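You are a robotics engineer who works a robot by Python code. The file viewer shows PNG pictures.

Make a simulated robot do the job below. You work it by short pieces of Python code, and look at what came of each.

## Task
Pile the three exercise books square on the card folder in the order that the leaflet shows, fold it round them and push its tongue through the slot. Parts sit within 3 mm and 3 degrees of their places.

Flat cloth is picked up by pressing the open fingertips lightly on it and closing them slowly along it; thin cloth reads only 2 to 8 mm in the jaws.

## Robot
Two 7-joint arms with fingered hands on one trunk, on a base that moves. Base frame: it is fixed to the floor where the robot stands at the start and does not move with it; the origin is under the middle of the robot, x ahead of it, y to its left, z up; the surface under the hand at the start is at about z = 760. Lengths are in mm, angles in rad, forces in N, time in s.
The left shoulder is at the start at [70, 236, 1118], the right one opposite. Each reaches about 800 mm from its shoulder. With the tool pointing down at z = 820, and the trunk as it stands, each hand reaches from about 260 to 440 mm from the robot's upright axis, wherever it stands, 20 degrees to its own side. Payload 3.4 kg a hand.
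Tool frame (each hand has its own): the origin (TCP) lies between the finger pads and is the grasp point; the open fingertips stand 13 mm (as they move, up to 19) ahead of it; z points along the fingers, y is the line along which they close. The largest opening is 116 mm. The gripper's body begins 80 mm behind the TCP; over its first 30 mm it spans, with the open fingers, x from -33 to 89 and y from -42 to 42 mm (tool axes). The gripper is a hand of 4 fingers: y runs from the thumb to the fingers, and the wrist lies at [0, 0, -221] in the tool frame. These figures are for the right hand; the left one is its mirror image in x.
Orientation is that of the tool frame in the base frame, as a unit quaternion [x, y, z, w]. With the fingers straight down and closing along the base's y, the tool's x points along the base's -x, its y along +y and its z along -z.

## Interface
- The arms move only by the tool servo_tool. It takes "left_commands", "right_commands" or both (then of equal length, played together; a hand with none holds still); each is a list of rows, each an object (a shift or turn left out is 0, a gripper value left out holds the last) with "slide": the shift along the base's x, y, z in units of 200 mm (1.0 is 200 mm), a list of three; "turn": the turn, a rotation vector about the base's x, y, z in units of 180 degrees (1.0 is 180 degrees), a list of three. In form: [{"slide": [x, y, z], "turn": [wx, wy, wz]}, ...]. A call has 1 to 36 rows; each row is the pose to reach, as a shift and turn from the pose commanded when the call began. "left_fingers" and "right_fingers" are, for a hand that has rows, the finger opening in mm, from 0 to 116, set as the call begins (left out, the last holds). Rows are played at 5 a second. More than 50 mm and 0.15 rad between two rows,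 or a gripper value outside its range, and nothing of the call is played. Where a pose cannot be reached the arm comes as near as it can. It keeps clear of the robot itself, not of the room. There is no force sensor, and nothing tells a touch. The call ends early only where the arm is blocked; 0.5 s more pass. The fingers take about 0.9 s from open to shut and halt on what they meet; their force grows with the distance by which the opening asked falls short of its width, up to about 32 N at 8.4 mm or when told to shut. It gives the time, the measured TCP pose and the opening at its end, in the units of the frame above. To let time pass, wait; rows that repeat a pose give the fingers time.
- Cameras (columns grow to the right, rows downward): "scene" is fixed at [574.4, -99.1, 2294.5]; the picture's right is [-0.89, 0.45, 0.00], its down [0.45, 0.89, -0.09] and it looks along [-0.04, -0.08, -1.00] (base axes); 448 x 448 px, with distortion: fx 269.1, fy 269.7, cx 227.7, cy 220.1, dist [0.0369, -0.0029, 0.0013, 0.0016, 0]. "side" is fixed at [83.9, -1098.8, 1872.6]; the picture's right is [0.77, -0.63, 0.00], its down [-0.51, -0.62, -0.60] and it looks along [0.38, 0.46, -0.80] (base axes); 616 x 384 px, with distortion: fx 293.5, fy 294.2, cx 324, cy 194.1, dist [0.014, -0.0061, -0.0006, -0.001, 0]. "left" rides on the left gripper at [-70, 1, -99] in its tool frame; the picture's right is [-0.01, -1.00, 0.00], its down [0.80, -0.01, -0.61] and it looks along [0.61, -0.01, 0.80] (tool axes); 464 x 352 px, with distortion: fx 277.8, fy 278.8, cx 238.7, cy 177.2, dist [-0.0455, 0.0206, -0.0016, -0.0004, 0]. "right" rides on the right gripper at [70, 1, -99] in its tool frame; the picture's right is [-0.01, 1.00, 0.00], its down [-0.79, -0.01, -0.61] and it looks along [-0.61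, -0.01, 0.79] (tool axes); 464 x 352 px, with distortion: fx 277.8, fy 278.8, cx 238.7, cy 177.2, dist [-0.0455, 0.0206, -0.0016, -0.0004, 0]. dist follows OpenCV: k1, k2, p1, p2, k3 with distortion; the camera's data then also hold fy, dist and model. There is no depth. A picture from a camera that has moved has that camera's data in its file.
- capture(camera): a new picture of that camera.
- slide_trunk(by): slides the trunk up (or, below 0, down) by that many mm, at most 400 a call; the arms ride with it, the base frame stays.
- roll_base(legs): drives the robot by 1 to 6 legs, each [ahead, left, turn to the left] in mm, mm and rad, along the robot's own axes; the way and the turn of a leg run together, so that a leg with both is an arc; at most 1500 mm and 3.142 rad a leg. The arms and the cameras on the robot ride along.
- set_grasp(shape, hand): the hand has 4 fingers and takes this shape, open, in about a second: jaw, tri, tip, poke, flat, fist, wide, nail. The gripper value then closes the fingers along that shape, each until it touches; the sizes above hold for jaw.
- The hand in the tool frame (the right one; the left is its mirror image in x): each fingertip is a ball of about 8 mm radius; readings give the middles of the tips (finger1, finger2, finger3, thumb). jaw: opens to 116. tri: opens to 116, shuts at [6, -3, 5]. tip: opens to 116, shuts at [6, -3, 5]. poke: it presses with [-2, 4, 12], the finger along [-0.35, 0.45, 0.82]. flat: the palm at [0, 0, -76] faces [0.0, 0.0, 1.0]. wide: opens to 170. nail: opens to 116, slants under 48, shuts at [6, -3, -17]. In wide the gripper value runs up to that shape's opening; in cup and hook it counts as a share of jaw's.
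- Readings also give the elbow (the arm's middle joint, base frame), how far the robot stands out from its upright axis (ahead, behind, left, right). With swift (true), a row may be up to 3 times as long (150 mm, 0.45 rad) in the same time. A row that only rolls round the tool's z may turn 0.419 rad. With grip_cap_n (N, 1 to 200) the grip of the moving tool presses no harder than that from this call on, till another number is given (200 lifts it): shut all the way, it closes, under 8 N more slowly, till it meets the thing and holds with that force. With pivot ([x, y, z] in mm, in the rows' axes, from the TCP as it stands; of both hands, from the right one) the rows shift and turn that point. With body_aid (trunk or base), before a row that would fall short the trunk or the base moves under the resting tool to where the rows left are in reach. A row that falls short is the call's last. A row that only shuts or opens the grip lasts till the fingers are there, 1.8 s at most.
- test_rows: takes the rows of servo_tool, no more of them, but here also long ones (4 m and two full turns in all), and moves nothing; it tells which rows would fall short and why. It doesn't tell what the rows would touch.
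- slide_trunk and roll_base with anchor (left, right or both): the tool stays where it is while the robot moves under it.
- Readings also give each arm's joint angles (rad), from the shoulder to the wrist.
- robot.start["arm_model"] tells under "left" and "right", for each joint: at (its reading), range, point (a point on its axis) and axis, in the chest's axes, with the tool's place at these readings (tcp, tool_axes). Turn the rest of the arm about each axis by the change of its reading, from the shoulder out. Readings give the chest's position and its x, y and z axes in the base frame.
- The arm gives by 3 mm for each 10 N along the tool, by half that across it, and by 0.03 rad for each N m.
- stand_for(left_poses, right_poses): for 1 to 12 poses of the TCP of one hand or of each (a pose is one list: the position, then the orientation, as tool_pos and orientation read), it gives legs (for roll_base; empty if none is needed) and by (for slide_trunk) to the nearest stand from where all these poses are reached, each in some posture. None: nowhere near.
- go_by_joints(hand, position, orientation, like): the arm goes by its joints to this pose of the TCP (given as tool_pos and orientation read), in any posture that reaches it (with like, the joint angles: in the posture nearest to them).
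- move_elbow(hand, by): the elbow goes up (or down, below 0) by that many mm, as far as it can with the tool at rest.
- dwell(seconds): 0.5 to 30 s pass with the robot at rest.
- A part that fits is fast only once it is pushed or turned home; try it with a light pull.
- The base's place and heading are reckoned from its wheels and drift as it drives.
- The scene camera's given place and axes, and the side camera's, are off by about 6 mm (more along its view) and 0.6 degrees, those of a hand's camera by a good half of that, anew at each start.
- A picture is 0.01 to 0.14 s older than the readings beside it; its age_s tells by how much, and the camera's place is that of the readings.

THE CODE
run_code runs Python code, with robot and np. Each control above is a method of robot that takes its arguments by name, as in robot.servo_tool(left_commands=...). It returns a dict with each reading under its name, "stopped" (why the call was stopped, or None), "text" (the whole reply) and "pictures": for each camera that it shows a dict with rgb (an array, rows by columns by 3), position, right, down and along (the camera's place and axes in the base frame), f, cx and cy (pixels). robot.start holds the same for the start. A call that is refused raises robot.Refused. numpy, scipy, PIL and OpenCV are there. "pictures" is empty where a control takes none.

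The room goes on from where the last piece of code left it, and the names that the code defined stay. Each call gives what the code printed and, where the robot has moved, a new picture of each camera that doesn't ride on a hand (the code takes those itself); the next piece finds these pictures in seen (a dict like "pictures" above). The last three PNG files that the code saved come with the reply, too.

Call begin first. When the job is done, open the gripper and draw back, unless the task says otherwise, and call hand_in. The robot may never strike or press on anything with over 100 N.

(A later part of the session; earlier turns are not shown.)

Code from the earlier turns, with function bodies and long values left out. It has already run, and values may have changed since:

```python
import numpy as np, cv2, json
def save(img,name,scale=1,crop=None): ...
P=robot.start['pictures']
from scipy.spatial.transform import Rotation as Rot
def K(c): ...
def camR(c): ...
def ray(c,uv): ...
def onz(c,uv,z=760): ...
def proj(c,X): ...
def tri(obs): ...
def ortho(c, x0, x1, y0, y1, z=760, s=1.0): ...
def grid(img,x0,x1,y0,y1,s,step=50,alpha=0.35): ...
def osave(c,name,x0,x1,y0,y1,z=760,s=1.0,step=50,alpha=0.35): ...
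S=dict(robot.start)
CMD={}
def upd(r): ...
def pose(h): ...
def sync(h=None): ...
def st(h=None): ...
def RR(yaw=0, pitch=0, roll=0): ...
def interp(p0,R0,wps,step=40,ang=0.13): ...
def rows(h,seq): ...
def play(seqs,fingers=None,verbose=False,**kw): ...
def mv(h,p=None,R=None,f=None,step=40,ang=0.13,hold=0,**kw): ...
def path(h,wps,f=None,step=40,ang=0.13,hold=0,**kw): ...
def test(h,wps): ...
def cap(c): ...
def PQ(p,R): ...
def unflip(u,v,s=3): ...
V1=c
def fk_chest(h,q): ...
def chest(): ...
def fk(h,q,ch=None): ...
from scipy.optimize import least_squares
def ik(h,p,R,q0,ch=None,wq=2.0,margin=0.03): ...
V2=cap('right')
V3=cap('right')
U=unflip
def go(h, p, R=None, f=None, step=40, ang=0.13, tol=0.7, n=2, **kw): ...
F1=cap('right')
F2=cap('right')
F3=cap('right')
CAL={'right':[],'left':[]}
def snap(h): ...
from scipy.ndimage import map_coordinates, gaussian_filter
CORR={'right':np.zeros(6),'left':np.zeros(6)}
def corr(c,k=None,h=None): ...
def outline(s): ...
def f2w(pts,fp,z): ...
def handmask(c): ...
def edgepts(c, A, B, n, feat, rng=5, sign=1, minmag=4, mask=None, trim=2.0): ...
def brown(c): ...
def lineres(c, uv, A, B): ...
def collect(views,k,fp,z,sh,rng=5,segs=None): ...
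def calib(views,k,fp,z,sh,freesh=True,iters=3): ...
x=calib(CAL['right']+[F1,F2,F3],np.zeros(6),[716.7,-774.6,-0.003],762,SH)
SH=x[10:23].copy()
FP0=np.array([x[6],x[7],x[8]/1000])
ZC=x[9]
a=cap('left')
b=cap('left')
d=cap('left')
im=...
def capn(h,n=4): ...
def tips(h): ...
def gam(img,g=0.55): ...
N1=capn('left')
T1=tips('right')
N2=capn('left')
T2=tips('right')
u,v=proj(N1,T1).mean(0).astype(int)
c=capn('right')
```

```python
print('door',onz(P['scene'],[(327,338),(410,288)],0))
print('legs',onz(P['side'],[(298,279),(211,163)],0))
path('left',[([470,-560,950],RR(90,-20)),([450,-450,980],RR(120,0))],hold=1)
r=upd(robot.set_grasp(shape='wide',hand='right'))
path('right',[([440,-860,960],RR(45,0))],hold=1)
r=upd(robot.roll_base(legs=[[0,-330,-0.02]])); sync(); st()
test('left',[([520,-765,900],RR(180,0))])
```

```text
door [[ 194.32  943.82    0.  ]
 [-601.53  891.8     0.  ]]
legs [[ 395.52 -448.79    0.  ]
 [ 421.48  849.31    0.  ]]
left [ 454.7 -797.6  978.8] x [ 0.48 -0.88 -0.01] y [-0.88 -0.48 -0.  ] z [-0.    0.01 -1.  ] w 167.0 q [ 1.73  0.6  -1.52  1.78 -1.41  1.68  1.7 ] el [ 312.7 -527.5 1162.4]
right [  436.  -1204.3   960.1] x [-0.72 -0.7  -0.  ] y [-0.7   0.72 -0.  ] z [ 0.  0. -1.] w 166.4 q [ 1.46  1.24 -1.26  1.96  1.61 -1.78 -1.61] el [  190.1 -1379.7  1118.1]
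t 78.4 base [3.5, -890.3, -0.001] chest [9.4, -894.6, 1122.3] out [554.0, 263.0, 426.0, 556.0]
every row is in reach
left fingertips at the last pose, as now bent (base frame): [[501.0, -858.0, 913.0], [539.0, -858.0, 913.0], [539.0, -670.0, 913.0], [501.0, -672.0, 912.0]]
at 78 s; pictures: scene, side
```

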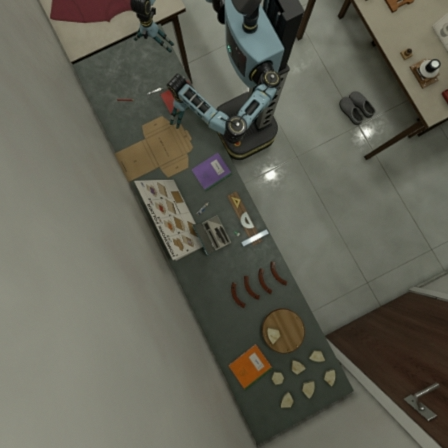

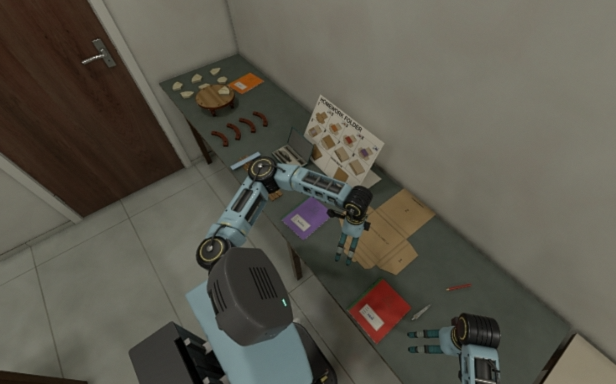

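```python
for p,R in [([520,-765,900],RR(178,0)),([540,-730,900],RR(135,0)),([580,-720,900],RR(90,0)),([600,-720,860],RR(90,-15)),([600,-750,940],RR(70,10)),([620,-770,880],RR(30,0)),([600,-830,900],RR(-50,0)),([590,-840,900],RR(-90,0)),([560,-770,900],RR(60,0)),([540,-765,850],RR(170,0)),([480,-765,830],RR(175,-25))]:
    go('left',p,R,n=0); st('left'); CAL['left'].append(snap('left'))
ims=[c['rgb'] for c in CAL['left']]+[CAL['left'][0]['rgb']*0]
im=np.vstack([np.hstack(ims[i:i+4]) for i in (0,4,8)])
save(im,'a.png')
```

```text
left [ 520.1 -763.6  898.8] x [ 1.   -0.03  0.  ] y [-0.03 -1.   -0.  ] z [ 0.  0. -1.] w 167.0 q [ 1.61  0.58 -1.62  1.54 -1.54  1.54  2.5 ] el [ 317.7 -528.3 1131.5]
t 80.6 base [3.5, -890.3, -0.001] chest [9.2, -894.2, 1122.1] out [564.0, 263.0, 427.0, 555.0]
left [ 540.8 -730.2  899.5] x [ 0.71 -0.71  0.  ] y [-0.71 -0.71 -0.  ] z [ 0.  0. -1.] w 167.0 q [ 1.59  0.62 -1.61  1.47 -1.55  1.55  1.63] el [ 312.4 -523.6 1127.1]
t 82.5 base [3.5, -890.3, -0.001] chest [9.2, -894.2, 1122.1] out [628.0, 263.0, 438.0, 555.0]
left [ 579.8 -716.8  900.5] x [ 0.01 -1.    0.01] y [-1.   -0.01  0.  ] z [ 0.   -0.01 -1.  ] w 167.0 q [ 1.58  0.53 -1.59  1.23 -1.55  1.56  0.7 ] el [ 326.1 -543.  1127.1]
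t 84.5 base [3.5, -890.3, -0.001] chest [9.3, -894.3, 1122.1] out [680.0, 263.0, 414.0, 555.0]
left [ 600.4 -718.4  859.2] x [ 0.   -0.97  0.26] y [-1. -0. -0.] z [ 0.   -0.26 -0.97] w 167.0 q [ 1.44  0.57 -1.5   1.09 -1.44  1.39  0.5 ] el [ 318.3 -533.4 1090.6]
t 86.1 base [3.5, -890.3, -0.001] chest [9.4, -894.1, 1122.1] out [700.0, 263.0, 423.0, 555.0]
left [ 599.1 -749.9  940.9] x [-0.33 -0.93 -0.17] y [-0.94  0.34  0.  ] z [ 0.06  0.16 -0.99] w 167.0 q [ 1.68  0.32 -1.63  1.07 -1.63  1.66  0.4 ] el [ 340.6 -599.8 1150.4]
t 87.8 base [3.5, -890.3, -0.001] chest [9.5, -894.5, 1122.1] out [700.0, 263.0, 361.0, 555.0]
left [ 618.4 -768.8  878.8] x [-0.86 -0.5   0.01] y [-0.5   0.86 -0.  ] z [-0.   -0.01 -1.  ] w 167.0 q [ 1.54  0.23 -1.59  0.81 -1.57  1.53 -0.46] el [ 348.7 -623.7 1115.8]
t 90.2 base [3.5, -890.3, -0.001] chest [9.5, -894.6, 1122.1] out [702.0, 263.0, 333.0, 555.0]
left [ 600.8 -828.8  899.3] x [-0.65  0.76  0.01] y [0.76 0.65 0.  ] z [-0.    0.01 -1.  ] w 167.0 q [ 1.58  0.12 -1.58  0.84 -1.56  1.57 -1.72] el [ 349.3 -649.6 1125.7]
t 92.9 base [3.5, -890.3, -0.001] chest [8.4, -894.4, 1123.9] out [693.0, 263.0, 305.0, 556.0]
left [ 590.3 -839.3  899. ] x [0. 1. 0.] y [ 1. -0. -0.] z [ 0.  0. -1.] w 167.0 q [ 1.57  0.14 -1.58  0.92 -1.57  1.57 -2.37] el [ 349.6 -646.5 1123.9]
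t 94.7 base [3.5, -890.3, -0.001] chest [8.4, -894.4, 1123.9] out [690.0, 263.0, 311.0, 555.0]
left [ 560.7 -768.7  900.3] x [-0.5  -0.87 -0.  ] y [-0.87  0.5   0.  ] z [-0.  0. -1.] w 167.0 q [ 1.57  0.46 -1.59  1.29 -1.57  1.56  0.31] el [ 335.6 -560.6 1126.1]
t 99.5 base [3.5, -890.3, -0.001] chest [7.6, -894.8, 1126.8] out [658.0, 263.0, 395.0, 555.0]
left [ 540.2 -764.6  848.9] x [ 0.99 -0.17  0.  ] y [-0.17 -0.99 -0.  ] z [ 0.  0. -1.] w 167.0 q [ 1.47  0.53 -1.6   1.42 -1.65  1.48  2.3 ] el [ 324.7 -544.3 1098.9]
t 103.1 base [3.5, -890.3, -0.001] chest [7.6, -894.7, 1126.8] out [583.0, 263.0, 413.0, 555.0]
left [ 479.1 -762.5  830.2] x [ 0.9  -0.08  0.42] y [-0.09 -1.   -0.  ] z [ 0.42 -0.03 -0.91] w 167.0 q [ 1.43  0.82 -1.74  2.1  -2.23  1.26  2.9 ] el [ 277.3 -476.9 1093.7]
t 104.8 base [3.5, -890.3, -0.001] chest [7.0, -893.1, 1125.9] out [522.0, 263.0, 482.0, 555.0]
at 105 s; pictures: scene, side, a.png
```

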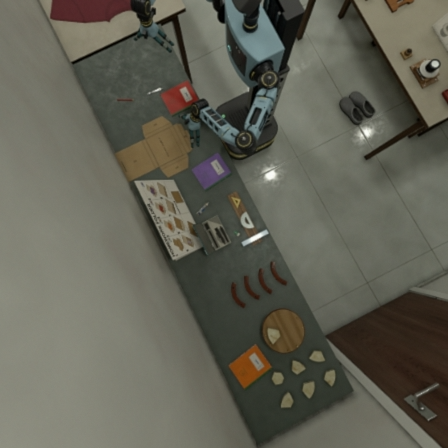

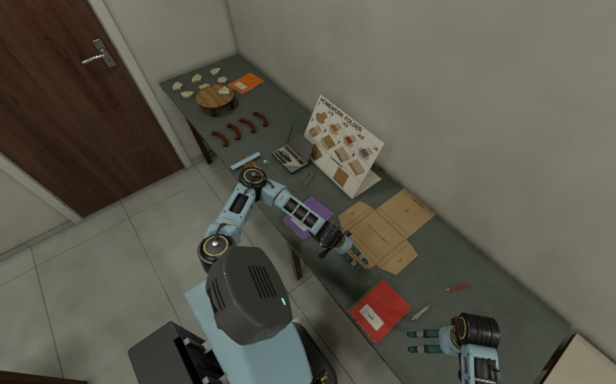

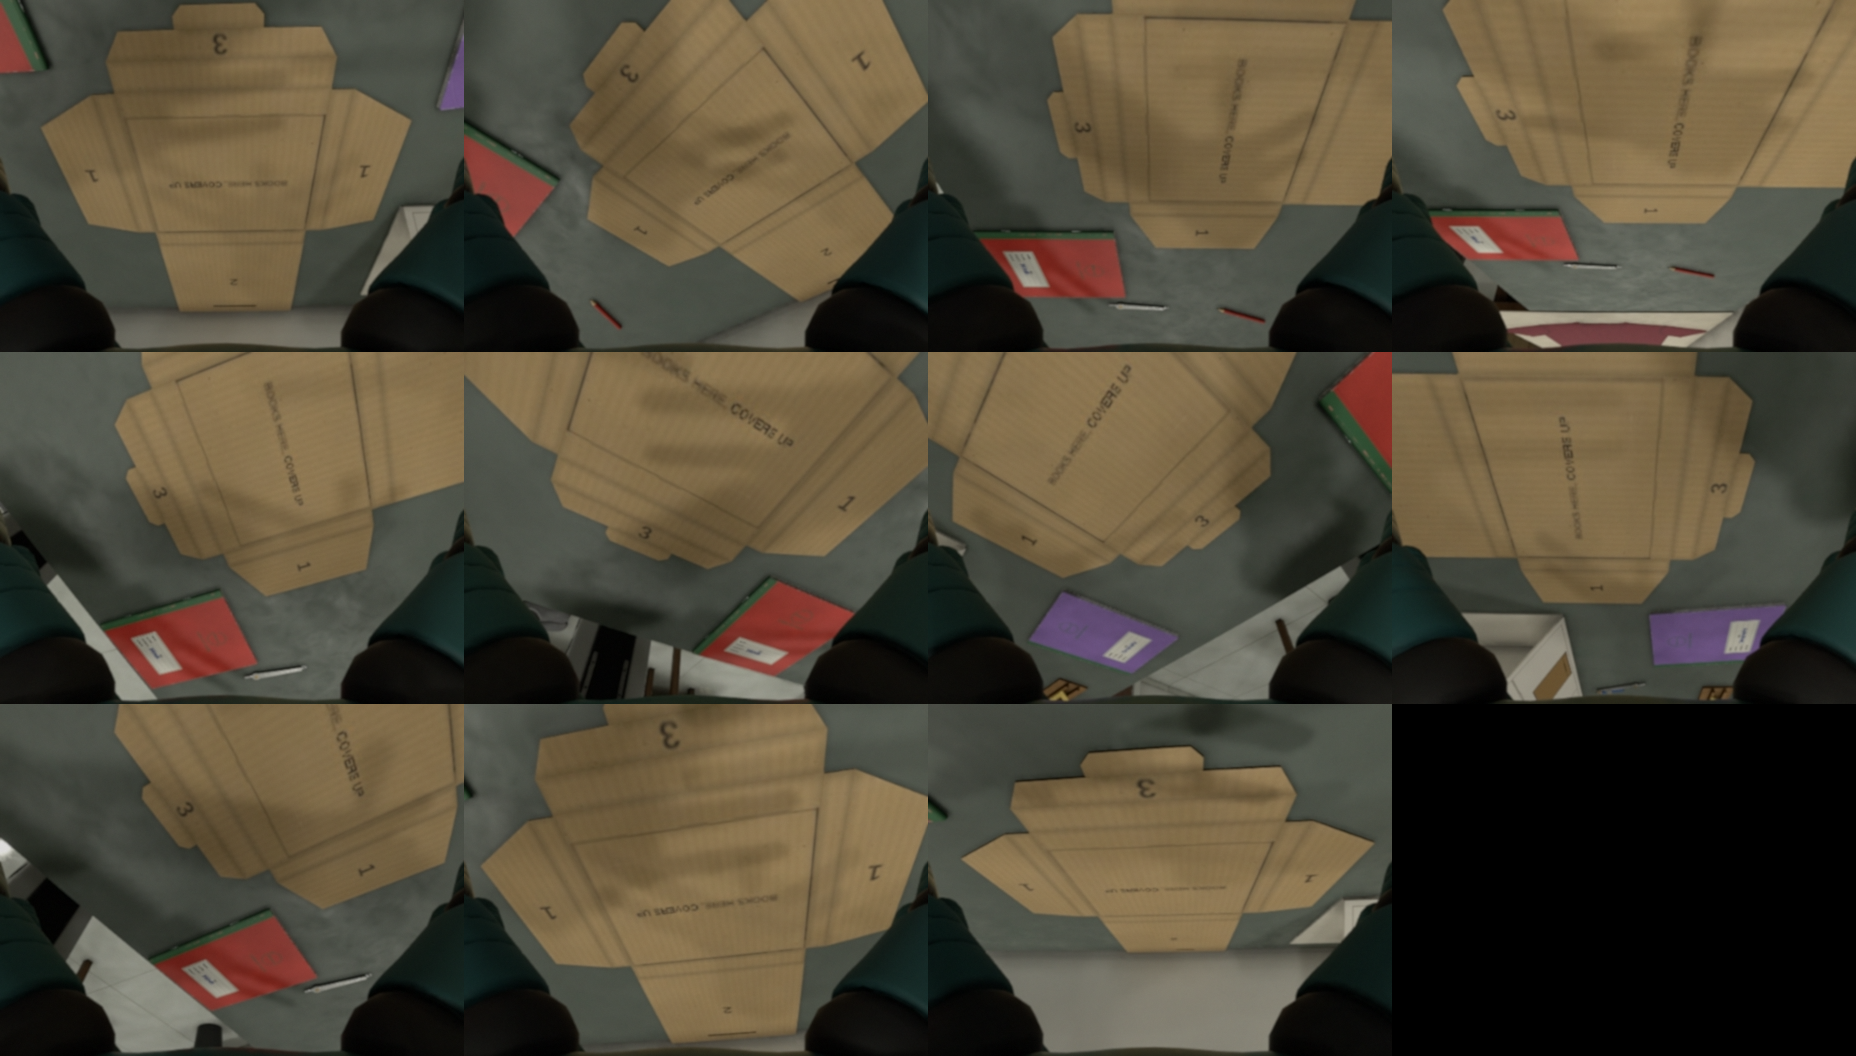

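```python
xl=calib(CAL['left'],np.zeros(6),FP0,ZC,SH,freesh=False,iters=4)
CORR['left']=xl[:6].copy()
mv('left',[430,-765,830],RR(90,0),hold=1)
r=upd(robot.set_grasp(shape='jaw',hand='left'))
go('left',[430,-765,785],RR(90,0))
print(pose('left')[0],np.array(S['left_fingertips']).ravel(),tips('left')[:,2])
for z in np.arange(779,768,-1.):
    mv('left',[430,-765,z],hold=2)
    print(z,pose('left')[0],tips('left')[:,2],S['left_gripper_width'])
    if pose('left')[0][2]-z>1.8: break
```

```text
1244 rms 0.8128173994232618 med 0.1467390930486502
1392 rms 0.1813775711676969 med 0.08259007762318821
1390 rms 0.17178994862477434 med 0.08137030169379286
1390 rms 0.17172028421432237 med 0.08135684969532136
k [ 2.18  3.36  6.19  2.04 -0.29 -0.9 ] fp [ 717.55 -777.41   -2.49] z 763.306961471318
sh [ 93.52 176.08 198.71  20.19  79.99  15.71  29.93  26.35  22.17  16.06  34.    16.     7.03]
[[ 0.46 -0.04 -0.26  0.54  0.84  1.3 ]
 [-0.09  0.03  0.38 -0.29 -1.25 -0.  ]
 [-0.07 -0.09 -0.61  0.27 -0.43  0.26]
 [-0.1   0.08 -0.02 -0.12 -0.45 -0.18]
 [-0.   -0.11  0.13  0.71 -0.14  0.28]
 [ 0.25 -0.27  0.05  1.58  1.43 -0.11]
 [ 0.08  0.06 -0.11 -0.3   0.47 -0.75]
 [-0.1  -0.02  0.13  0.32 -0.13 -1.01]
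 [-0.02  0.19 -0.05 -1.06 -0.06  0.2 ]
 [-0.13  0.05  0.26 -0.21 -0.61  0.35]
 [ 0.05  0.07 -0.08 -1.36  0.77 -0.28]]
[ 430.7 -762.7  784.6] [-18.7  65.4   5.3  18.5  65.8   4.7  19.6 -65.4   4.7 -19.3 -66.1   5.3] [779.37 780.02 779.84 779.18]
779.0 [ 431.4 -764.3  780.4] [775.17 775.82 775.64 774.98] 116.3
778.0 [ 431.  -763.9  779.1] [773.87 774.52 774.34 773.68] 116.3
777.0 [ 430.4 -765.3  777.5] [772.27 772.92 772.74 772.08] 116.3
776.0 [ 431.6 -763.5  777.1] [771.87 772.52 772.34 771.68] 116.3
775.0 [ 430.7 -763.7  776.7] [771.47 772.12 771.94 771.28] 116.3
774.0 [ 431.6 -763.8  773.8] [768.5 769.1 769.1 768.5] 116.3
773.0 [ 430.5 -765.1  773.1] [767.8 768.4 768.4 767.8] 115.5
772.0 [ 430.2 -763.7  773.5] [768.02 768.61 767.69 768.39] 115.5
771.0 [ 429.6 -763.6  771.5] [765.83 766.43 768.08 767.78] 115.4
770.0 [ 429.4 -763.7  771.4] [766.96 766.5  767.24 767.39] 115.3
769.0 [ 429.9 -763.6  771.1] [766.54 767.23 766.77 767.16] 115.7
at 121 s; pictures: scene, side
```

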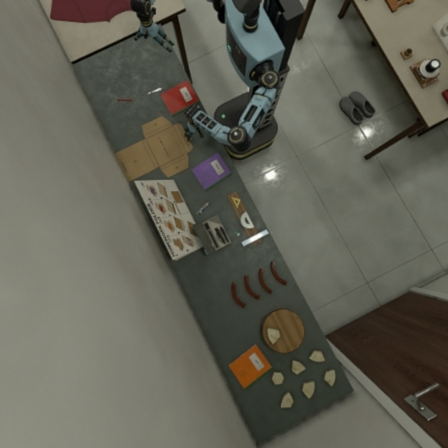

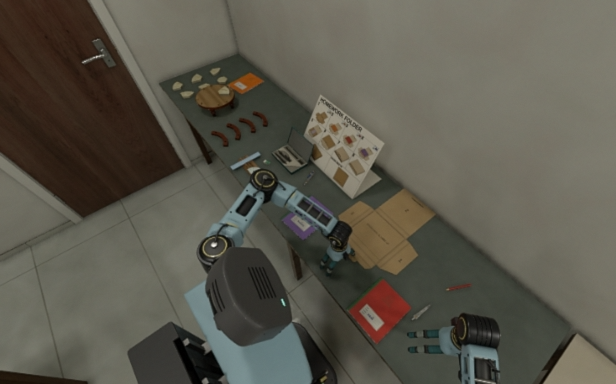

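```python
ZT=761.5
mv('left',[430,-765,850],step=25)
r=upd(robot.set_grasp(shape='wide',hand='left'))
mv('left',[480,-760,1020],RR(150,0),hold=1)
mv('right',[430,-1150,1020],RR(30,0),hold=1)
st()
r=upd(robot.roll_base(legs=[[0,1200,0]])); sync(); st()
```

```text
left [ 480.6 -761.2 1020.3] x [ 0.86 -0.51 -0.  ] y [-0.51 -0.86  0.  ] z [-0. -0. -1.] w 169.2 q [ 1.89  0.64 -1.62  1.66 -1.3   1.69  2.07] el [ 299.7 -517.2 1199.4]
right [  430.5 -1149.7  1019.5] x [-0.87 -0.5  -0.  ] y [-0.5   0.87 -0.  ] z [ 0. -0. -1.] w 166.4 q [ 1.57  1.07 -1.19  1.96  1.71 -1.92 -1.18] el [  230.6 -1356.   1136.6]
t 126.6 base [3.5, -890.3, -0.001] chest [8.0, -894.5, 1125.6] out [552.0, 263.0, 441.0, 535.0]
left [ 478.8  482.2 1019.8] x [ 0.87 -0.5  -0.  ] y [-0.5  -0.87  0.  ] z [-0. -0. -1.] w 169.2 q [ 1.89  0.64 -1.62  1.66 -1.3   1.69  2.07] el [ 297.1  726.5 1198.3]
right [ 431.4   94.  1019.8] x [-0.86 -0.51 -0.  ] y [-0.51  0.86 -0.  ] z [ 0. -0. -1.] w 166.4 q [ 1.57  1.07 -1.19  1.96  1.71 -1.92 -1.18] el [ 235.9 -113.5 1134.9]
t 132.9 base [6.2, 342.7, 0.016] chest [7.6, 344.4, 1126.1] out [552.0, 263.0, 440.0, 536.0]
at 133 s; pictures: scene, side
```

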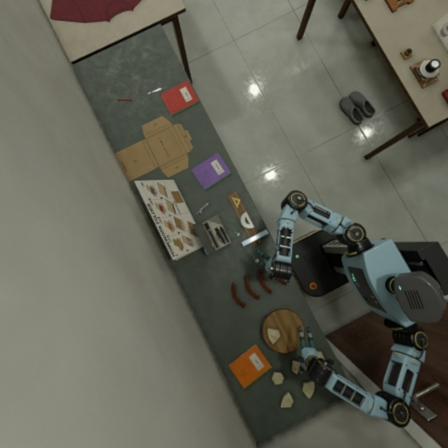

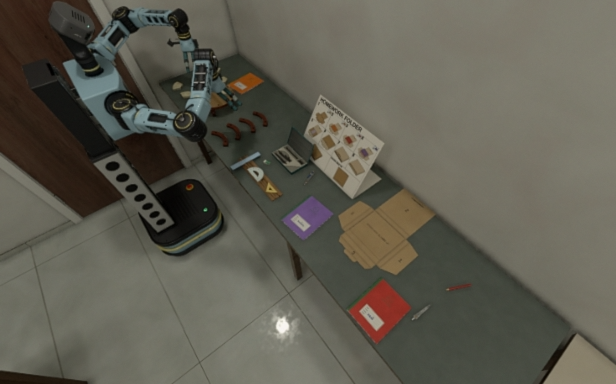

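```python
r=upd(robot.roll_base(legs=[[180,-20,-0.016]])); sync(); st()
go('left',[700,540,930],RR(180,0),n=0); st('left')
O1=snap('left')
save(O1['rgb'][::-1,::-1],'a.png',3)
```

```text
left [ 663.   456.5 1018.5] x [ 0.86 -0.51 -0.01] y [-0.51 -0.86  0.  ] z [-0.01 -0.   -1.  ] w 169.2 q [ 1.9   0.65 -1.62  1.67 -1.3   1.69  2.08] el [ 484.6  701.9 1200.2]
right [ 609.6   69.6 1018.5] x [-0.87 -0.5   0.  ] y [-0.5   0.87 -0.  ] z [ 0. -0. -1.] w 166.4 q [ 1.57  1.07 -1.19  1.97  1.71 -1.92 -1.18] el [ 405.6 -139.  1135.4]
t 134.4 base [184.0, 324.9, -0.003] chest [192.2, 326.3, 1125.8] out [554.0, 263.0, 441.0, 536.0]
left [698.4 541.1 931.5] x [ 1. -0. -0.] y [-0. -1.  0.] z [-0.  0. -1.] w 169.2 q [ 1.76  0.81 -1.74  1.61 -1.44  1.54  2.37] el [ 460.8  740.6 1159.8]
t 136.0 base [184.0, 324.9, -0.003] chest [188.3, 325.8, 1124.5] out [563.0, 263.0, 483.0, 534.0]
at 136 s; pictures: scene, side, a.png
```

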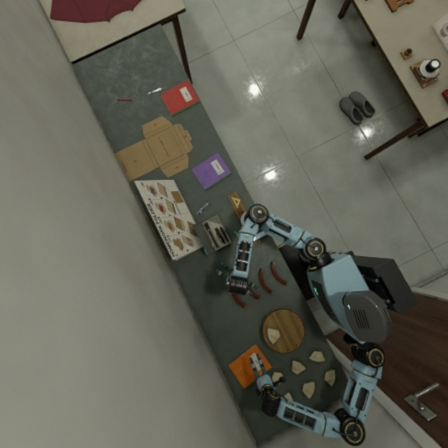

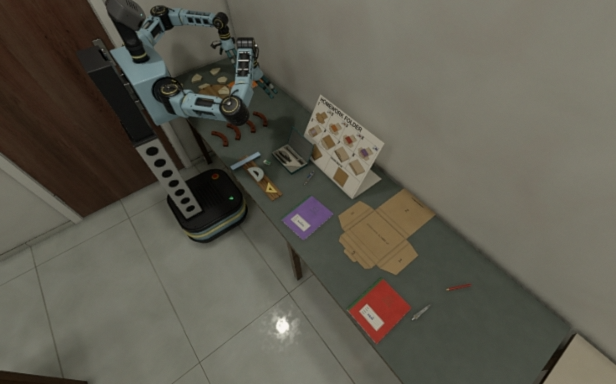

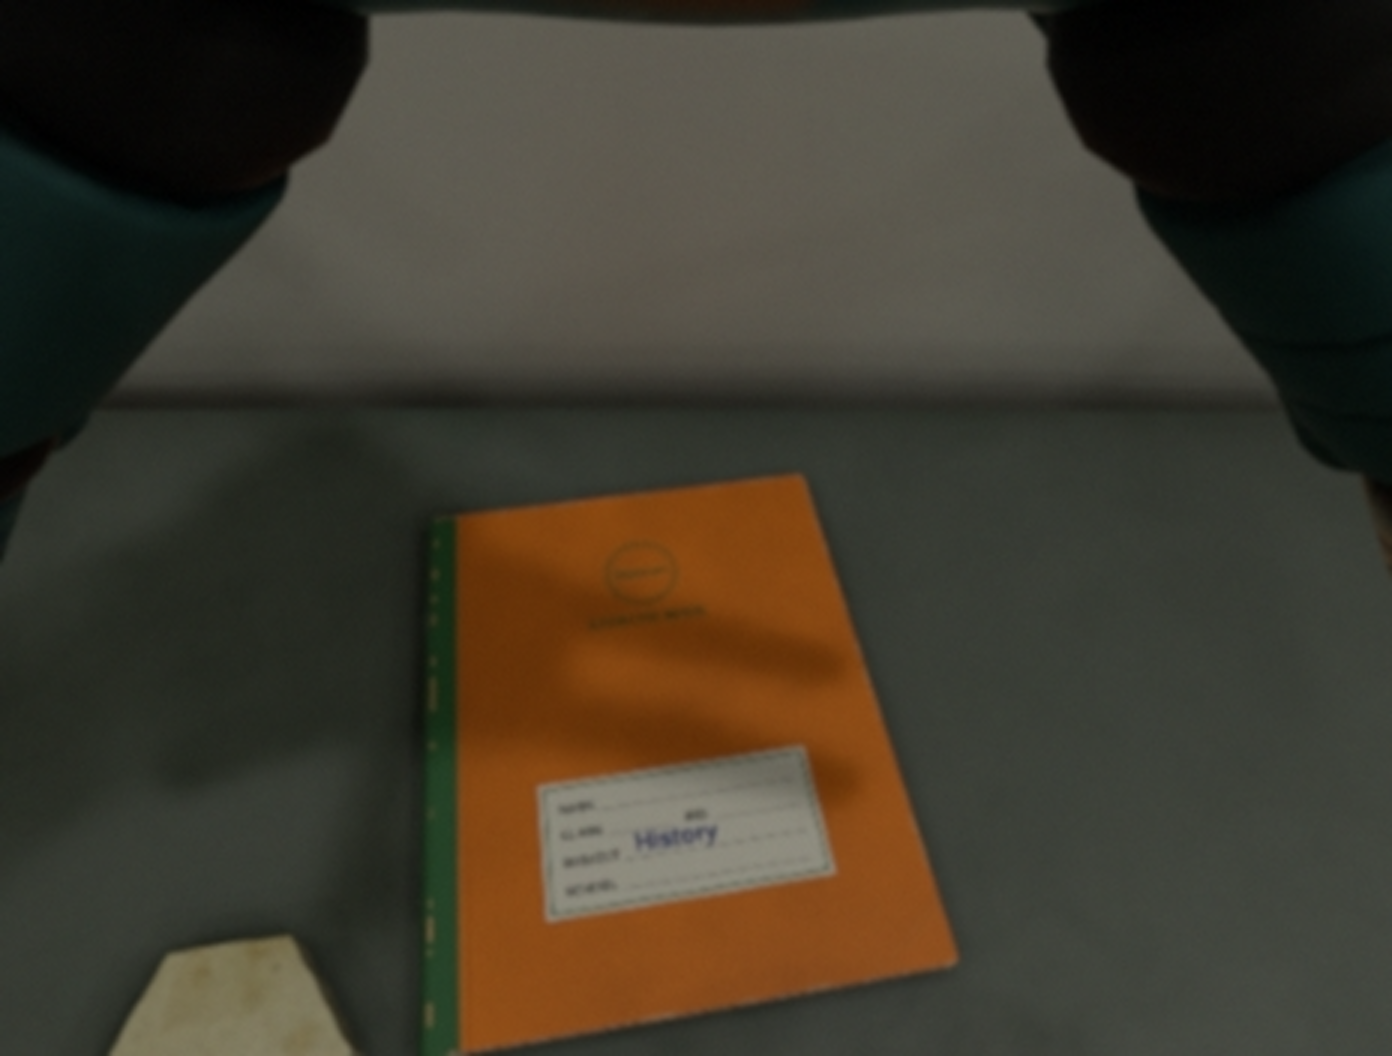

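```python
def colfeat(c,kind):
    a=c['rgb'].astype(float); r,g,b=a[...,0],a[...,1],a[...,2]
    return {'orange':r-b,'red':r-g,'purple':b-g,'lum':0.3*r+0.6*g+0.1*b}[kind]
def bookpts(bp,z,L=182,W=149,sp=12.5):
    # local u: towards the book's top, v: towards the spine
    loc=np.array([(L/2,W/2-sp),(L/2,-W/2),(-L/2,-W/2),(-L/2,W/2-sp)])
    return f2w(loc,bp,z)
def unitrays(c,e):
    n=cv2.undistortPointsIter(e.reshape(-1,1,2),K(c),np.array(c['dist'],float),None,None,(3,40,1e-9)).reshape(-1,2)
    d=np.c_[n,np.ones(len(n))]; d/=np.linalg.norm(d,axis=1)[:,None]
    return d@camR(c).T
def fitbook(views,bp,z,kind,freez=False,freesize=False,dims=(182,149,12.5),mask=True,rng0=8,show=None):
    x=np.r_[bp[0],bp[1],bp[2]*100,z,dims]; x0=x.copy()
    cs=[corr(c) for c in views]
    G=lambda x:bookpts([x[0],x[1],x[2]/100],x[3],x[4],x[5],dims[2])
    for it in range(3):
        O=G(x); obs=[]
        for c in cs:
            ft=colfeat(c,kind); m=handmask(c) if mask else None
            for i in range(4):
                e=edgepts(c,O[i],O[(i+1)%4],25,ft,rng0 if it==0 else 3,0,3,m,trim=4)
                if len(e): obs.append((c,i,unitrays(c,e),e))
        def res(x):
            O=G(x)
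            return np.r_[np.concatenate([lineres(c,d,O[i],O[(i+1)%4]) for c,i,d,e in obs]),(x[3]-x0[3])*(0.05 if freez else 50),(x[4:]-x0[4:])*(0.05 if freesize else 50)]
        s=least_squares(res,x,loss='soft_l1',f_scale=0.5); x=s.x
    print('book',x[:2],'yaw',round(np.degrees(x[2]/100),2),'z',round(x[3],2),'dims',x[4:6],'n',[len(o[2]) for o in obs],'med',np.median(np.abs(s.fun)).round(2))
    if show:
        ims=[]
        for c in cs:
            im=cv2.resize(gam(c['rgb'],0.75),None,fx=2,fy=2,interpolation=cv2.INTER_CUBIC)
            for cc,i,d,e in obs:
                if cc is c:
                    for u,v in e: cv2.circle(im,(int(u*2+1),int(v*2+1)),1,(0,255,255),-1)
            ims.append(im[::-1,::-1])
        save(np.hstack(ims),show)
    return np.array([x[0],x[1],x[2]/100]),x[3],x[4:]
cc=onz(corr(O1),[U(457,516),U(803,474),U(959,962),U(458,1053)],768); print(cc,np.linalg.norm(cc-np.roll(cc,1,0),axis=1))
go('left',[750,540,900],RR(189,10),n=0); st('left')
O2=snap('left')
ctr=cc.mean(0); d=(cc[0]+cc[1]-cc[2]-cc[3]); yaw=np.arctan2(d[1],d[0])
bp=np.array([ctr[0]-6.2*np.sin(yaw),ctr[1]+6.2*np.cos(yaw),yaw])
bp,z,dm=fitbook([O1,O2],bp,768,'orange',False,True,show='a.png')
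```

```text
[[834.21 629.62 768.  ]
 [857.35 491.19 768.  ]
 [677.56 461.71 768.  ]
 [654.29 600.03 768.  ]] [182.34 140.35 182.19 140.27]
left [747.5 540.5 900.5] x [ 0.97  0.15 -0.17] y [ 0.15 -0.99  0.  ] z [-0.17 -0.03 -0.99] w 169.2 q [ 1.65  0.53 -1.74  1.06 -1.34  1.62  2.25] el [ 506.   674.  1142.7]
t 137.0 base [184.0, 324.9, -0.003] chest [187.9, 325.8, 1124.5] out [653.0, 263.0, 418.0, 535.0]
book [755.34 551.82] yaw 9.48 z 768.0 dims [183.51 152.42] n [25, 25, 22, 25, 25, 23, 23] med 0.22
at 137 s; pictures: scene, side, a.png
```

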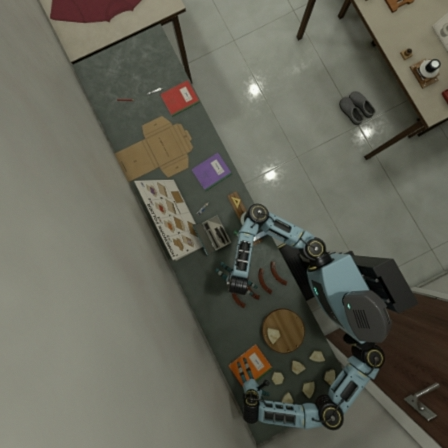

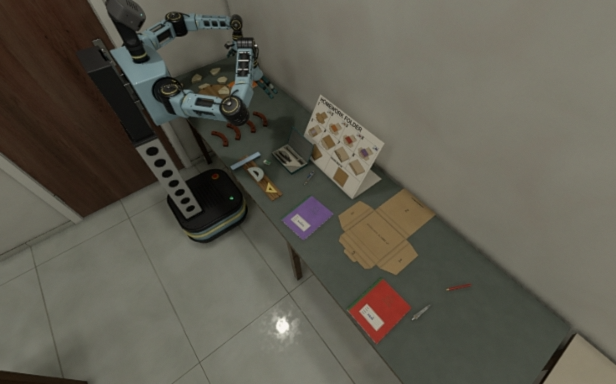

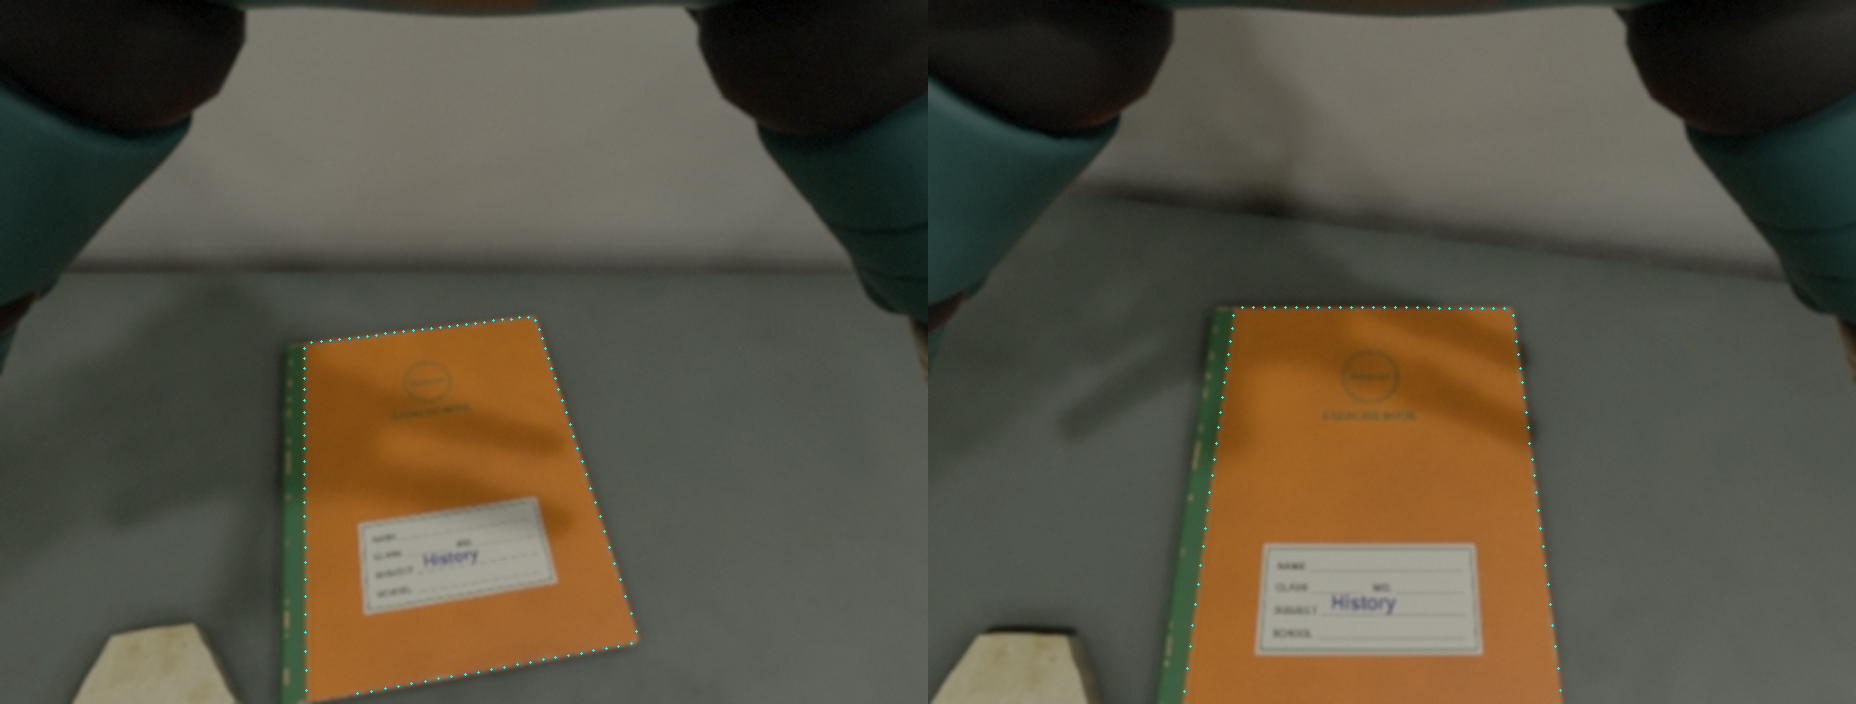

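```python
def lortho(c,fp,z,u0,u1,v0,v1,s=4,step=10,alpha=0.15,g=0.7):
    us=np.arange(u1,u0,-1/s); vs=np.arange(v1,v0,-1/s)
    Uu,Vv=np.meshgrid(us,vs,indexing='ij')
    pts=f2w(np.c_[Uu.ravel(),Vv.ravel()],fp,z)
    uv=proj(c,pts).reshape(Uu.shape+(2,)).astype(np.float32)
    dep=((pts-np.array(c['position']))@camR(c))
    bad=(dep[:,2]<1)|(np.hypot(dep[:,0],dep[:,1])>1.6*dep[:,2]); uv[bad.reshape(Uu.shape)]=-100
    im=gam(cv2.remap(c['rgb'],uv[...,0],uv[...,1],cv2.INTER_CUBIC),g)
    return grid(im,u0,u1,v0,v1,s,step,alpha) if step else im
save(lortho(corr(O2),bp,766,-100,100,-95,95,5),'a.png')
ob=bp.copy(); yw=np.degrees(bp[2])
ctr=f2w([(0,-1.0)],bp,0)[0]
Rg=RR(180+yw,0)
go('left',[ctr[0],ctr[1],820],Rg,f=163,n=1); st('left')
go('left',[ctr[0],ctr[1],775],Rg,n=1,step=15); st('left'); print(tips('left'))
c=snap('left'); save(gam(c['rgb'][::-1,::-1],0.7),'b.png',3)
```

```text
left [755.4 551.3 820.3] x [0.99 0.16 0.01] y [ 0.16 -0.99  0.  ] z [ 0.01  0.   -1.  ] w 168.0 q [ 1.54  0.63 -1.8   1.25 -1.52  1.33  2.36] el [ 494.1  701.1 1116.1]
t 138.8 base [184.0, 324.9, -0.003] chest [188.4, 325.6, 1124.5] out [618.0, 263.0, 445.0, 535.0]
left [754.1 551.3 773.4] x [0.99 0.16 0.  ] y [ 0.16 -0.99 -0.  ] z [-0.  0. -1.] w 168.0 q [ 1.46  0.58 -1.82  1.17 -1.54  1.25  2.33] el [ 497.7  689.4 1091.1]
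t 140.7 base [184.0, 324.9, -0.003] chest [188.4, 325.6, 1124.5] out [618.0, 263.0, 435.0, 535.0]
[[750.11 458.48 782.92]
 [787.86 464.94 782.92]
 [757.7  642.8  783.18]
 [720.37 638.03 784.38]]
at 141 s; pictures: scene, side, a.png, b.png
```

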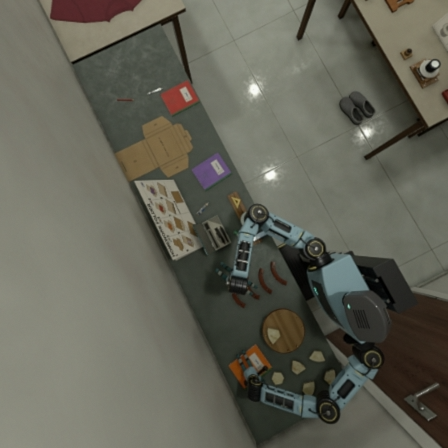

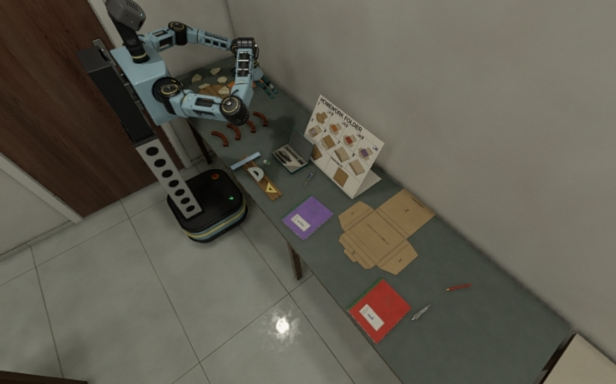

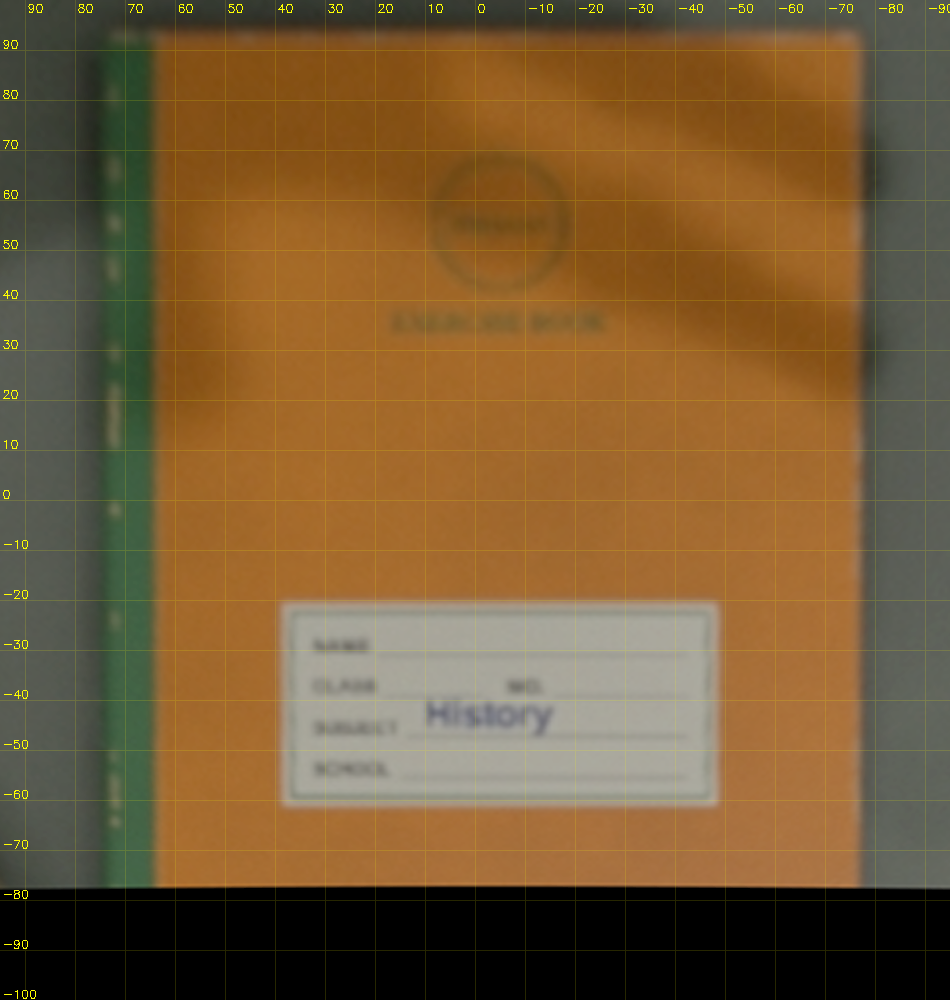

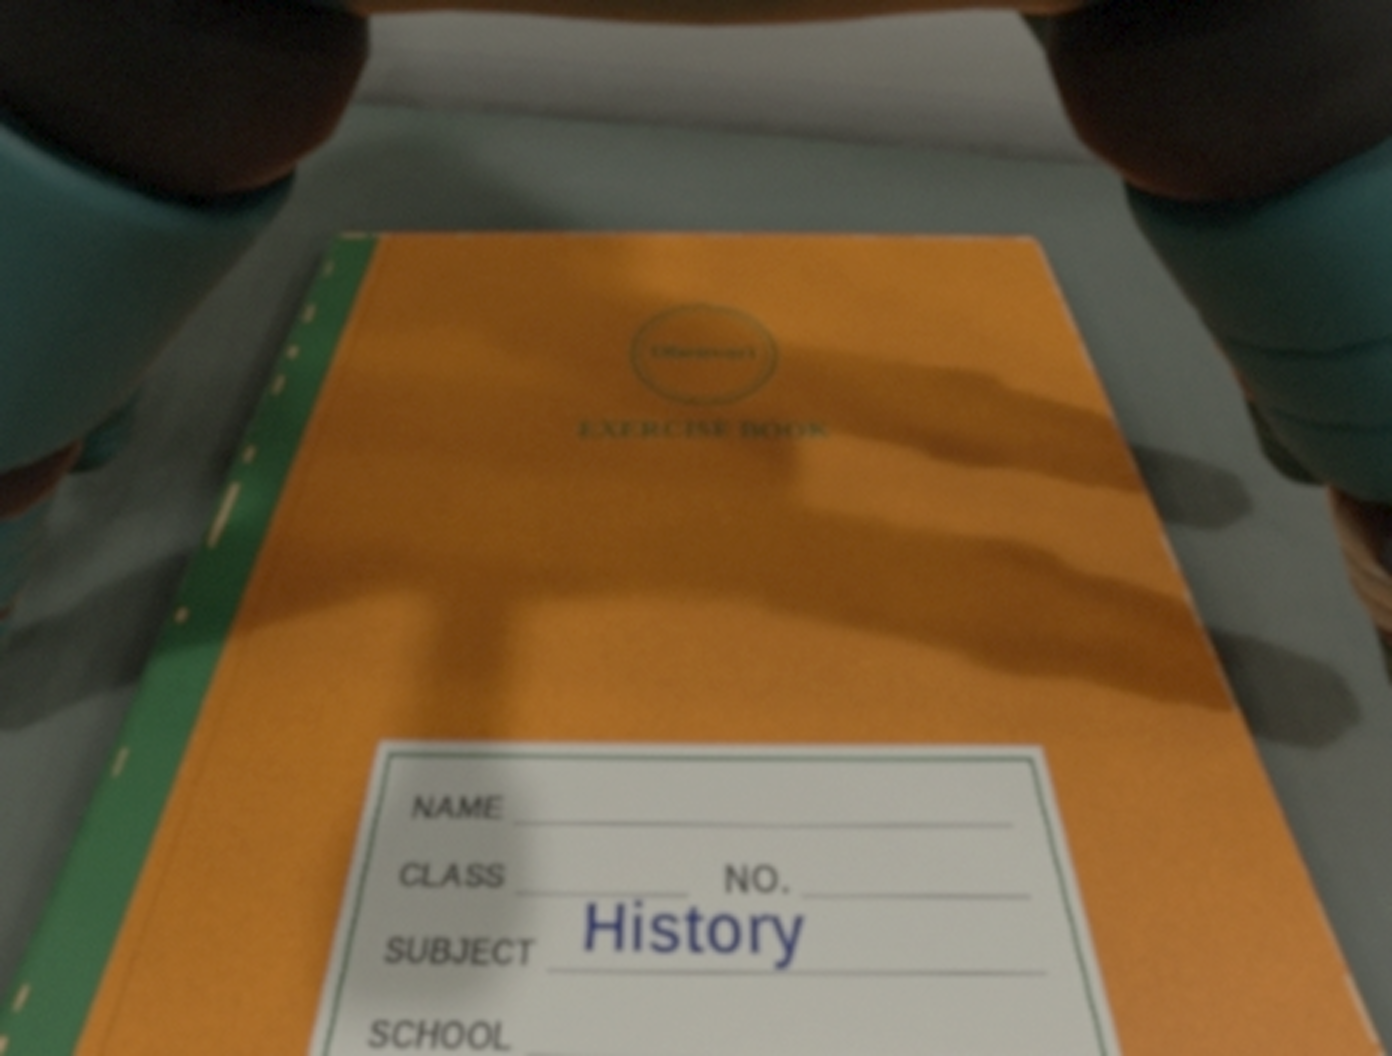

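```python
bp2,z2,dm=fitbook([O1,O2,c],ob,768,'orange',True,True,dims=(183.5,151,11))
mv('left',[ctr[0],ctr[1],763.5],step=5,hold=2); st('left'); print(tips('left')[:,2])
mv('left',f=135,hold=7,grip_cap_n=16); st('left'); print(tips('left')[:,2],S['left_fingertips'])
G1=snap('left')
mv('left',[ctr[0],ctr[1],785],step=4,hold=3); st('left'); print(tips('left')[:,2],S['left_fingertips'])
G2=snap('left')
save(gam(np.hstack([G1['rgb'][::-1,::-1],G2['rgb'][::-1,::-1]]),0.7),'a.png',2)
```

```text
book [756.95 550.94] yaw 9.45 z 764.11 dims [185.55 153.41] n [25, 25, 22, 25, 25, 23, 23, 23, 20, 13] med 0.23
left [753.9 552.3 762.2] x [ 0.99  0.16 -0.  ] y [ 0.16 -0.99 -0.  ] z [-0.  0. -1.] w 168.0 q [ 1.44  0.58 -1.82  1.15 -1.55  1.23  2.33] el [ 501.7  689.2 1085.7]
t 141.8 base [184.0, 324.9, -0.003] chest [188.4, 325.6, 1124.5] out [618.0, 263.0, 432.0, 535.0]
[771.74 771.67 771.96 773.23]
left [754.5 550.9 763.9] x [0.99 0.16 0.  ] y [ 0.16 -0.99 -0.  ] z [-0.  0. -1.] w 145.3 q [ 1.44  0.57 -1.82  1.15 -1.55  1.23  2.33] el [ 501.7  689.2 1085.7]
t 144.0 base [184.0, 324.9, -0.003] chest [187.6, 327.3, 1125.8] out [618.0, 263.0, 431.0, 535.0]
[768.67 768.88 768.83 768.02] [[-19.3, 80.5, -5.1], [19.4, 81.1, -5.3], [18.4, -80.4, -4.6], [-19.0, -80.9, -3.8]]
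left [754.9 550.9 784.2] x [0.99 0.16 0.  ] y [ 0.16 -0.99 -0.  ] z [-0.  0. -1.] w 134.1 q [ 1.51  0.6  -1.85  1.2  -1.5   1.25  2.34] el [ 495.5  692.8 1098.9]
t 145.9 base [184.0, 324.9, -0.003] chest [187.3, 327.3, 1121.5] out [618.0, 263.0, 439.0, 534.0]
[785.15 785.95 785.45 785.25] [[-19.3, 75.3, -1.1], [19.1, 74.9, -1.9], [19.0, -74.8, -1.1], [-18.8, -75.1, -0.9]]
at 146 s; pictures: scene, side, a.png
```

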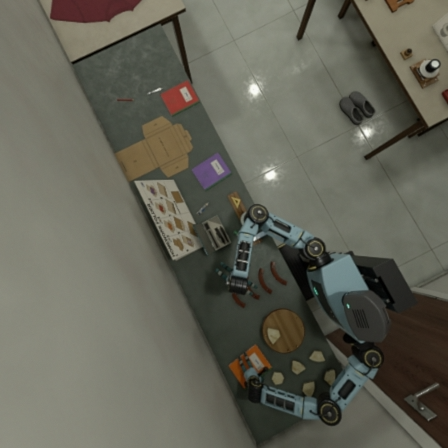

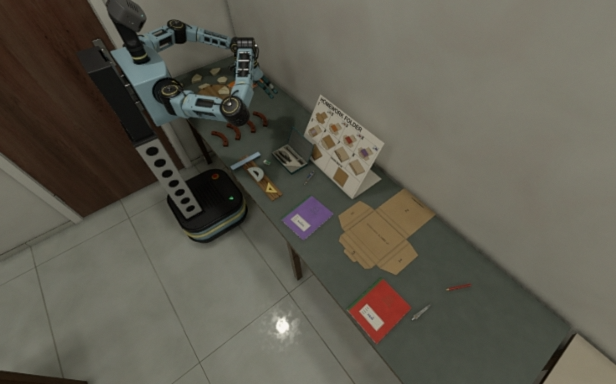

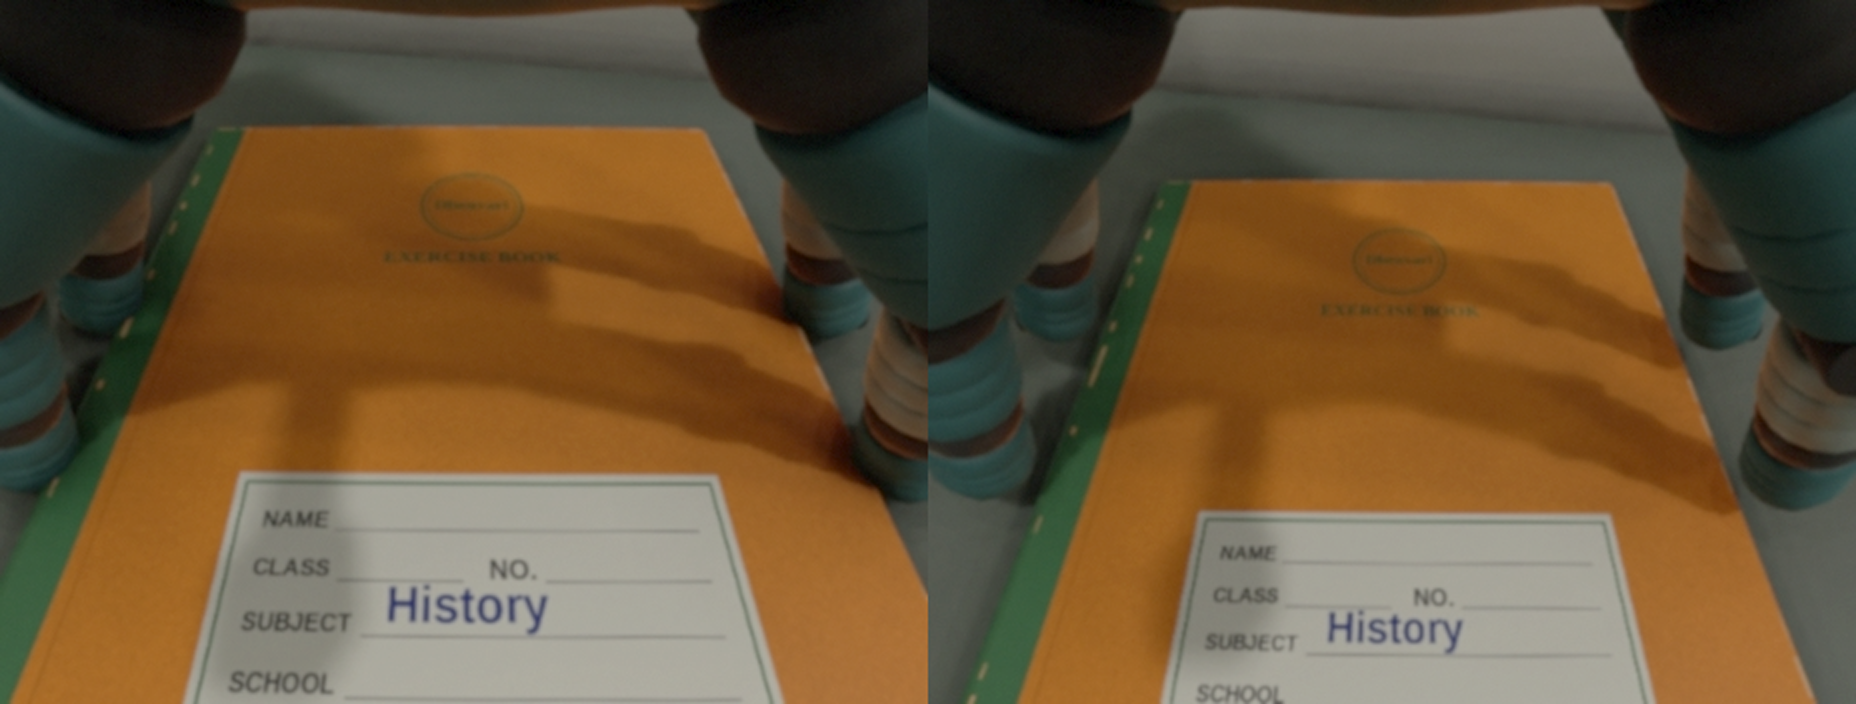

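```python
mv('left',f=170,hold=4)
print(S['left_fingertips'],S['left_gripper_width'])
def touch(h,z0,z1,dz=1.5,stop=2.5,verbose=True):
    p=CMD[h][0].copy(); out=[]; e0=[]
    for z in np.arange(z0,z1-0.01,-dz):
        p[2]=z; mv(h,p.copy(),step=10,hold=1)
        m=pose(h)[0]; t=tips(h)[:,2]
        out.append((z,m[2],t.mean()))
        if verbose: print(round(z,1),m,t,round(t.mean()-z,1),S[h+'_gripper_width'])
        e0.append(t.mean()-z)
        if len(e0)>2 and e0[-1]-np.mean(e0[:2])>stop: break
    return np.array(out)
o=touch('left',763,748,1.5,3.5)
```

```text
[[-19.0, 93.2, -13.0], [19.5, 92.6, -13.0], [19.0, -92.3, -11.8], [-18.3, -94.3, -13.0]] 168.0
763.0 [755.  551.7 762.3] [775.13 775.06 774.26 775.54] 12.0 168.0
761.5 [755.2 549.9 760.7] [773.53 773.46 772.66 773.94] 11.9 168.0
760.0 [754.3 550.7 759.9] [772.73 772.66 771.86 773.14] 12.6 168.0
758.5 [754.7 550.7 757.9] [770.71 770.72 769.89 771.08] 12.1 168.0
757.0 [753.3 550.8 756.6] [769.41 769.42 768.59 769.78] 12.3 168.0
755.5 [754.6 551.1 754.9] [767.71 767.72 766.89 768.08] 12.1 168.1
754.0 [754.8 551.1 754.5] [767.92 768.85 769.18 767.55] 14.4 169.2
752.5 [755.  549.9 753.6] [767.17 766.63 767.03 766.36] 14.3 169.6
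751.0 [754.7 549.9 754.6] [766.31 769.77 766.38 768.64] 16.8 168.4
at 155 s; pictures: scene, side
```

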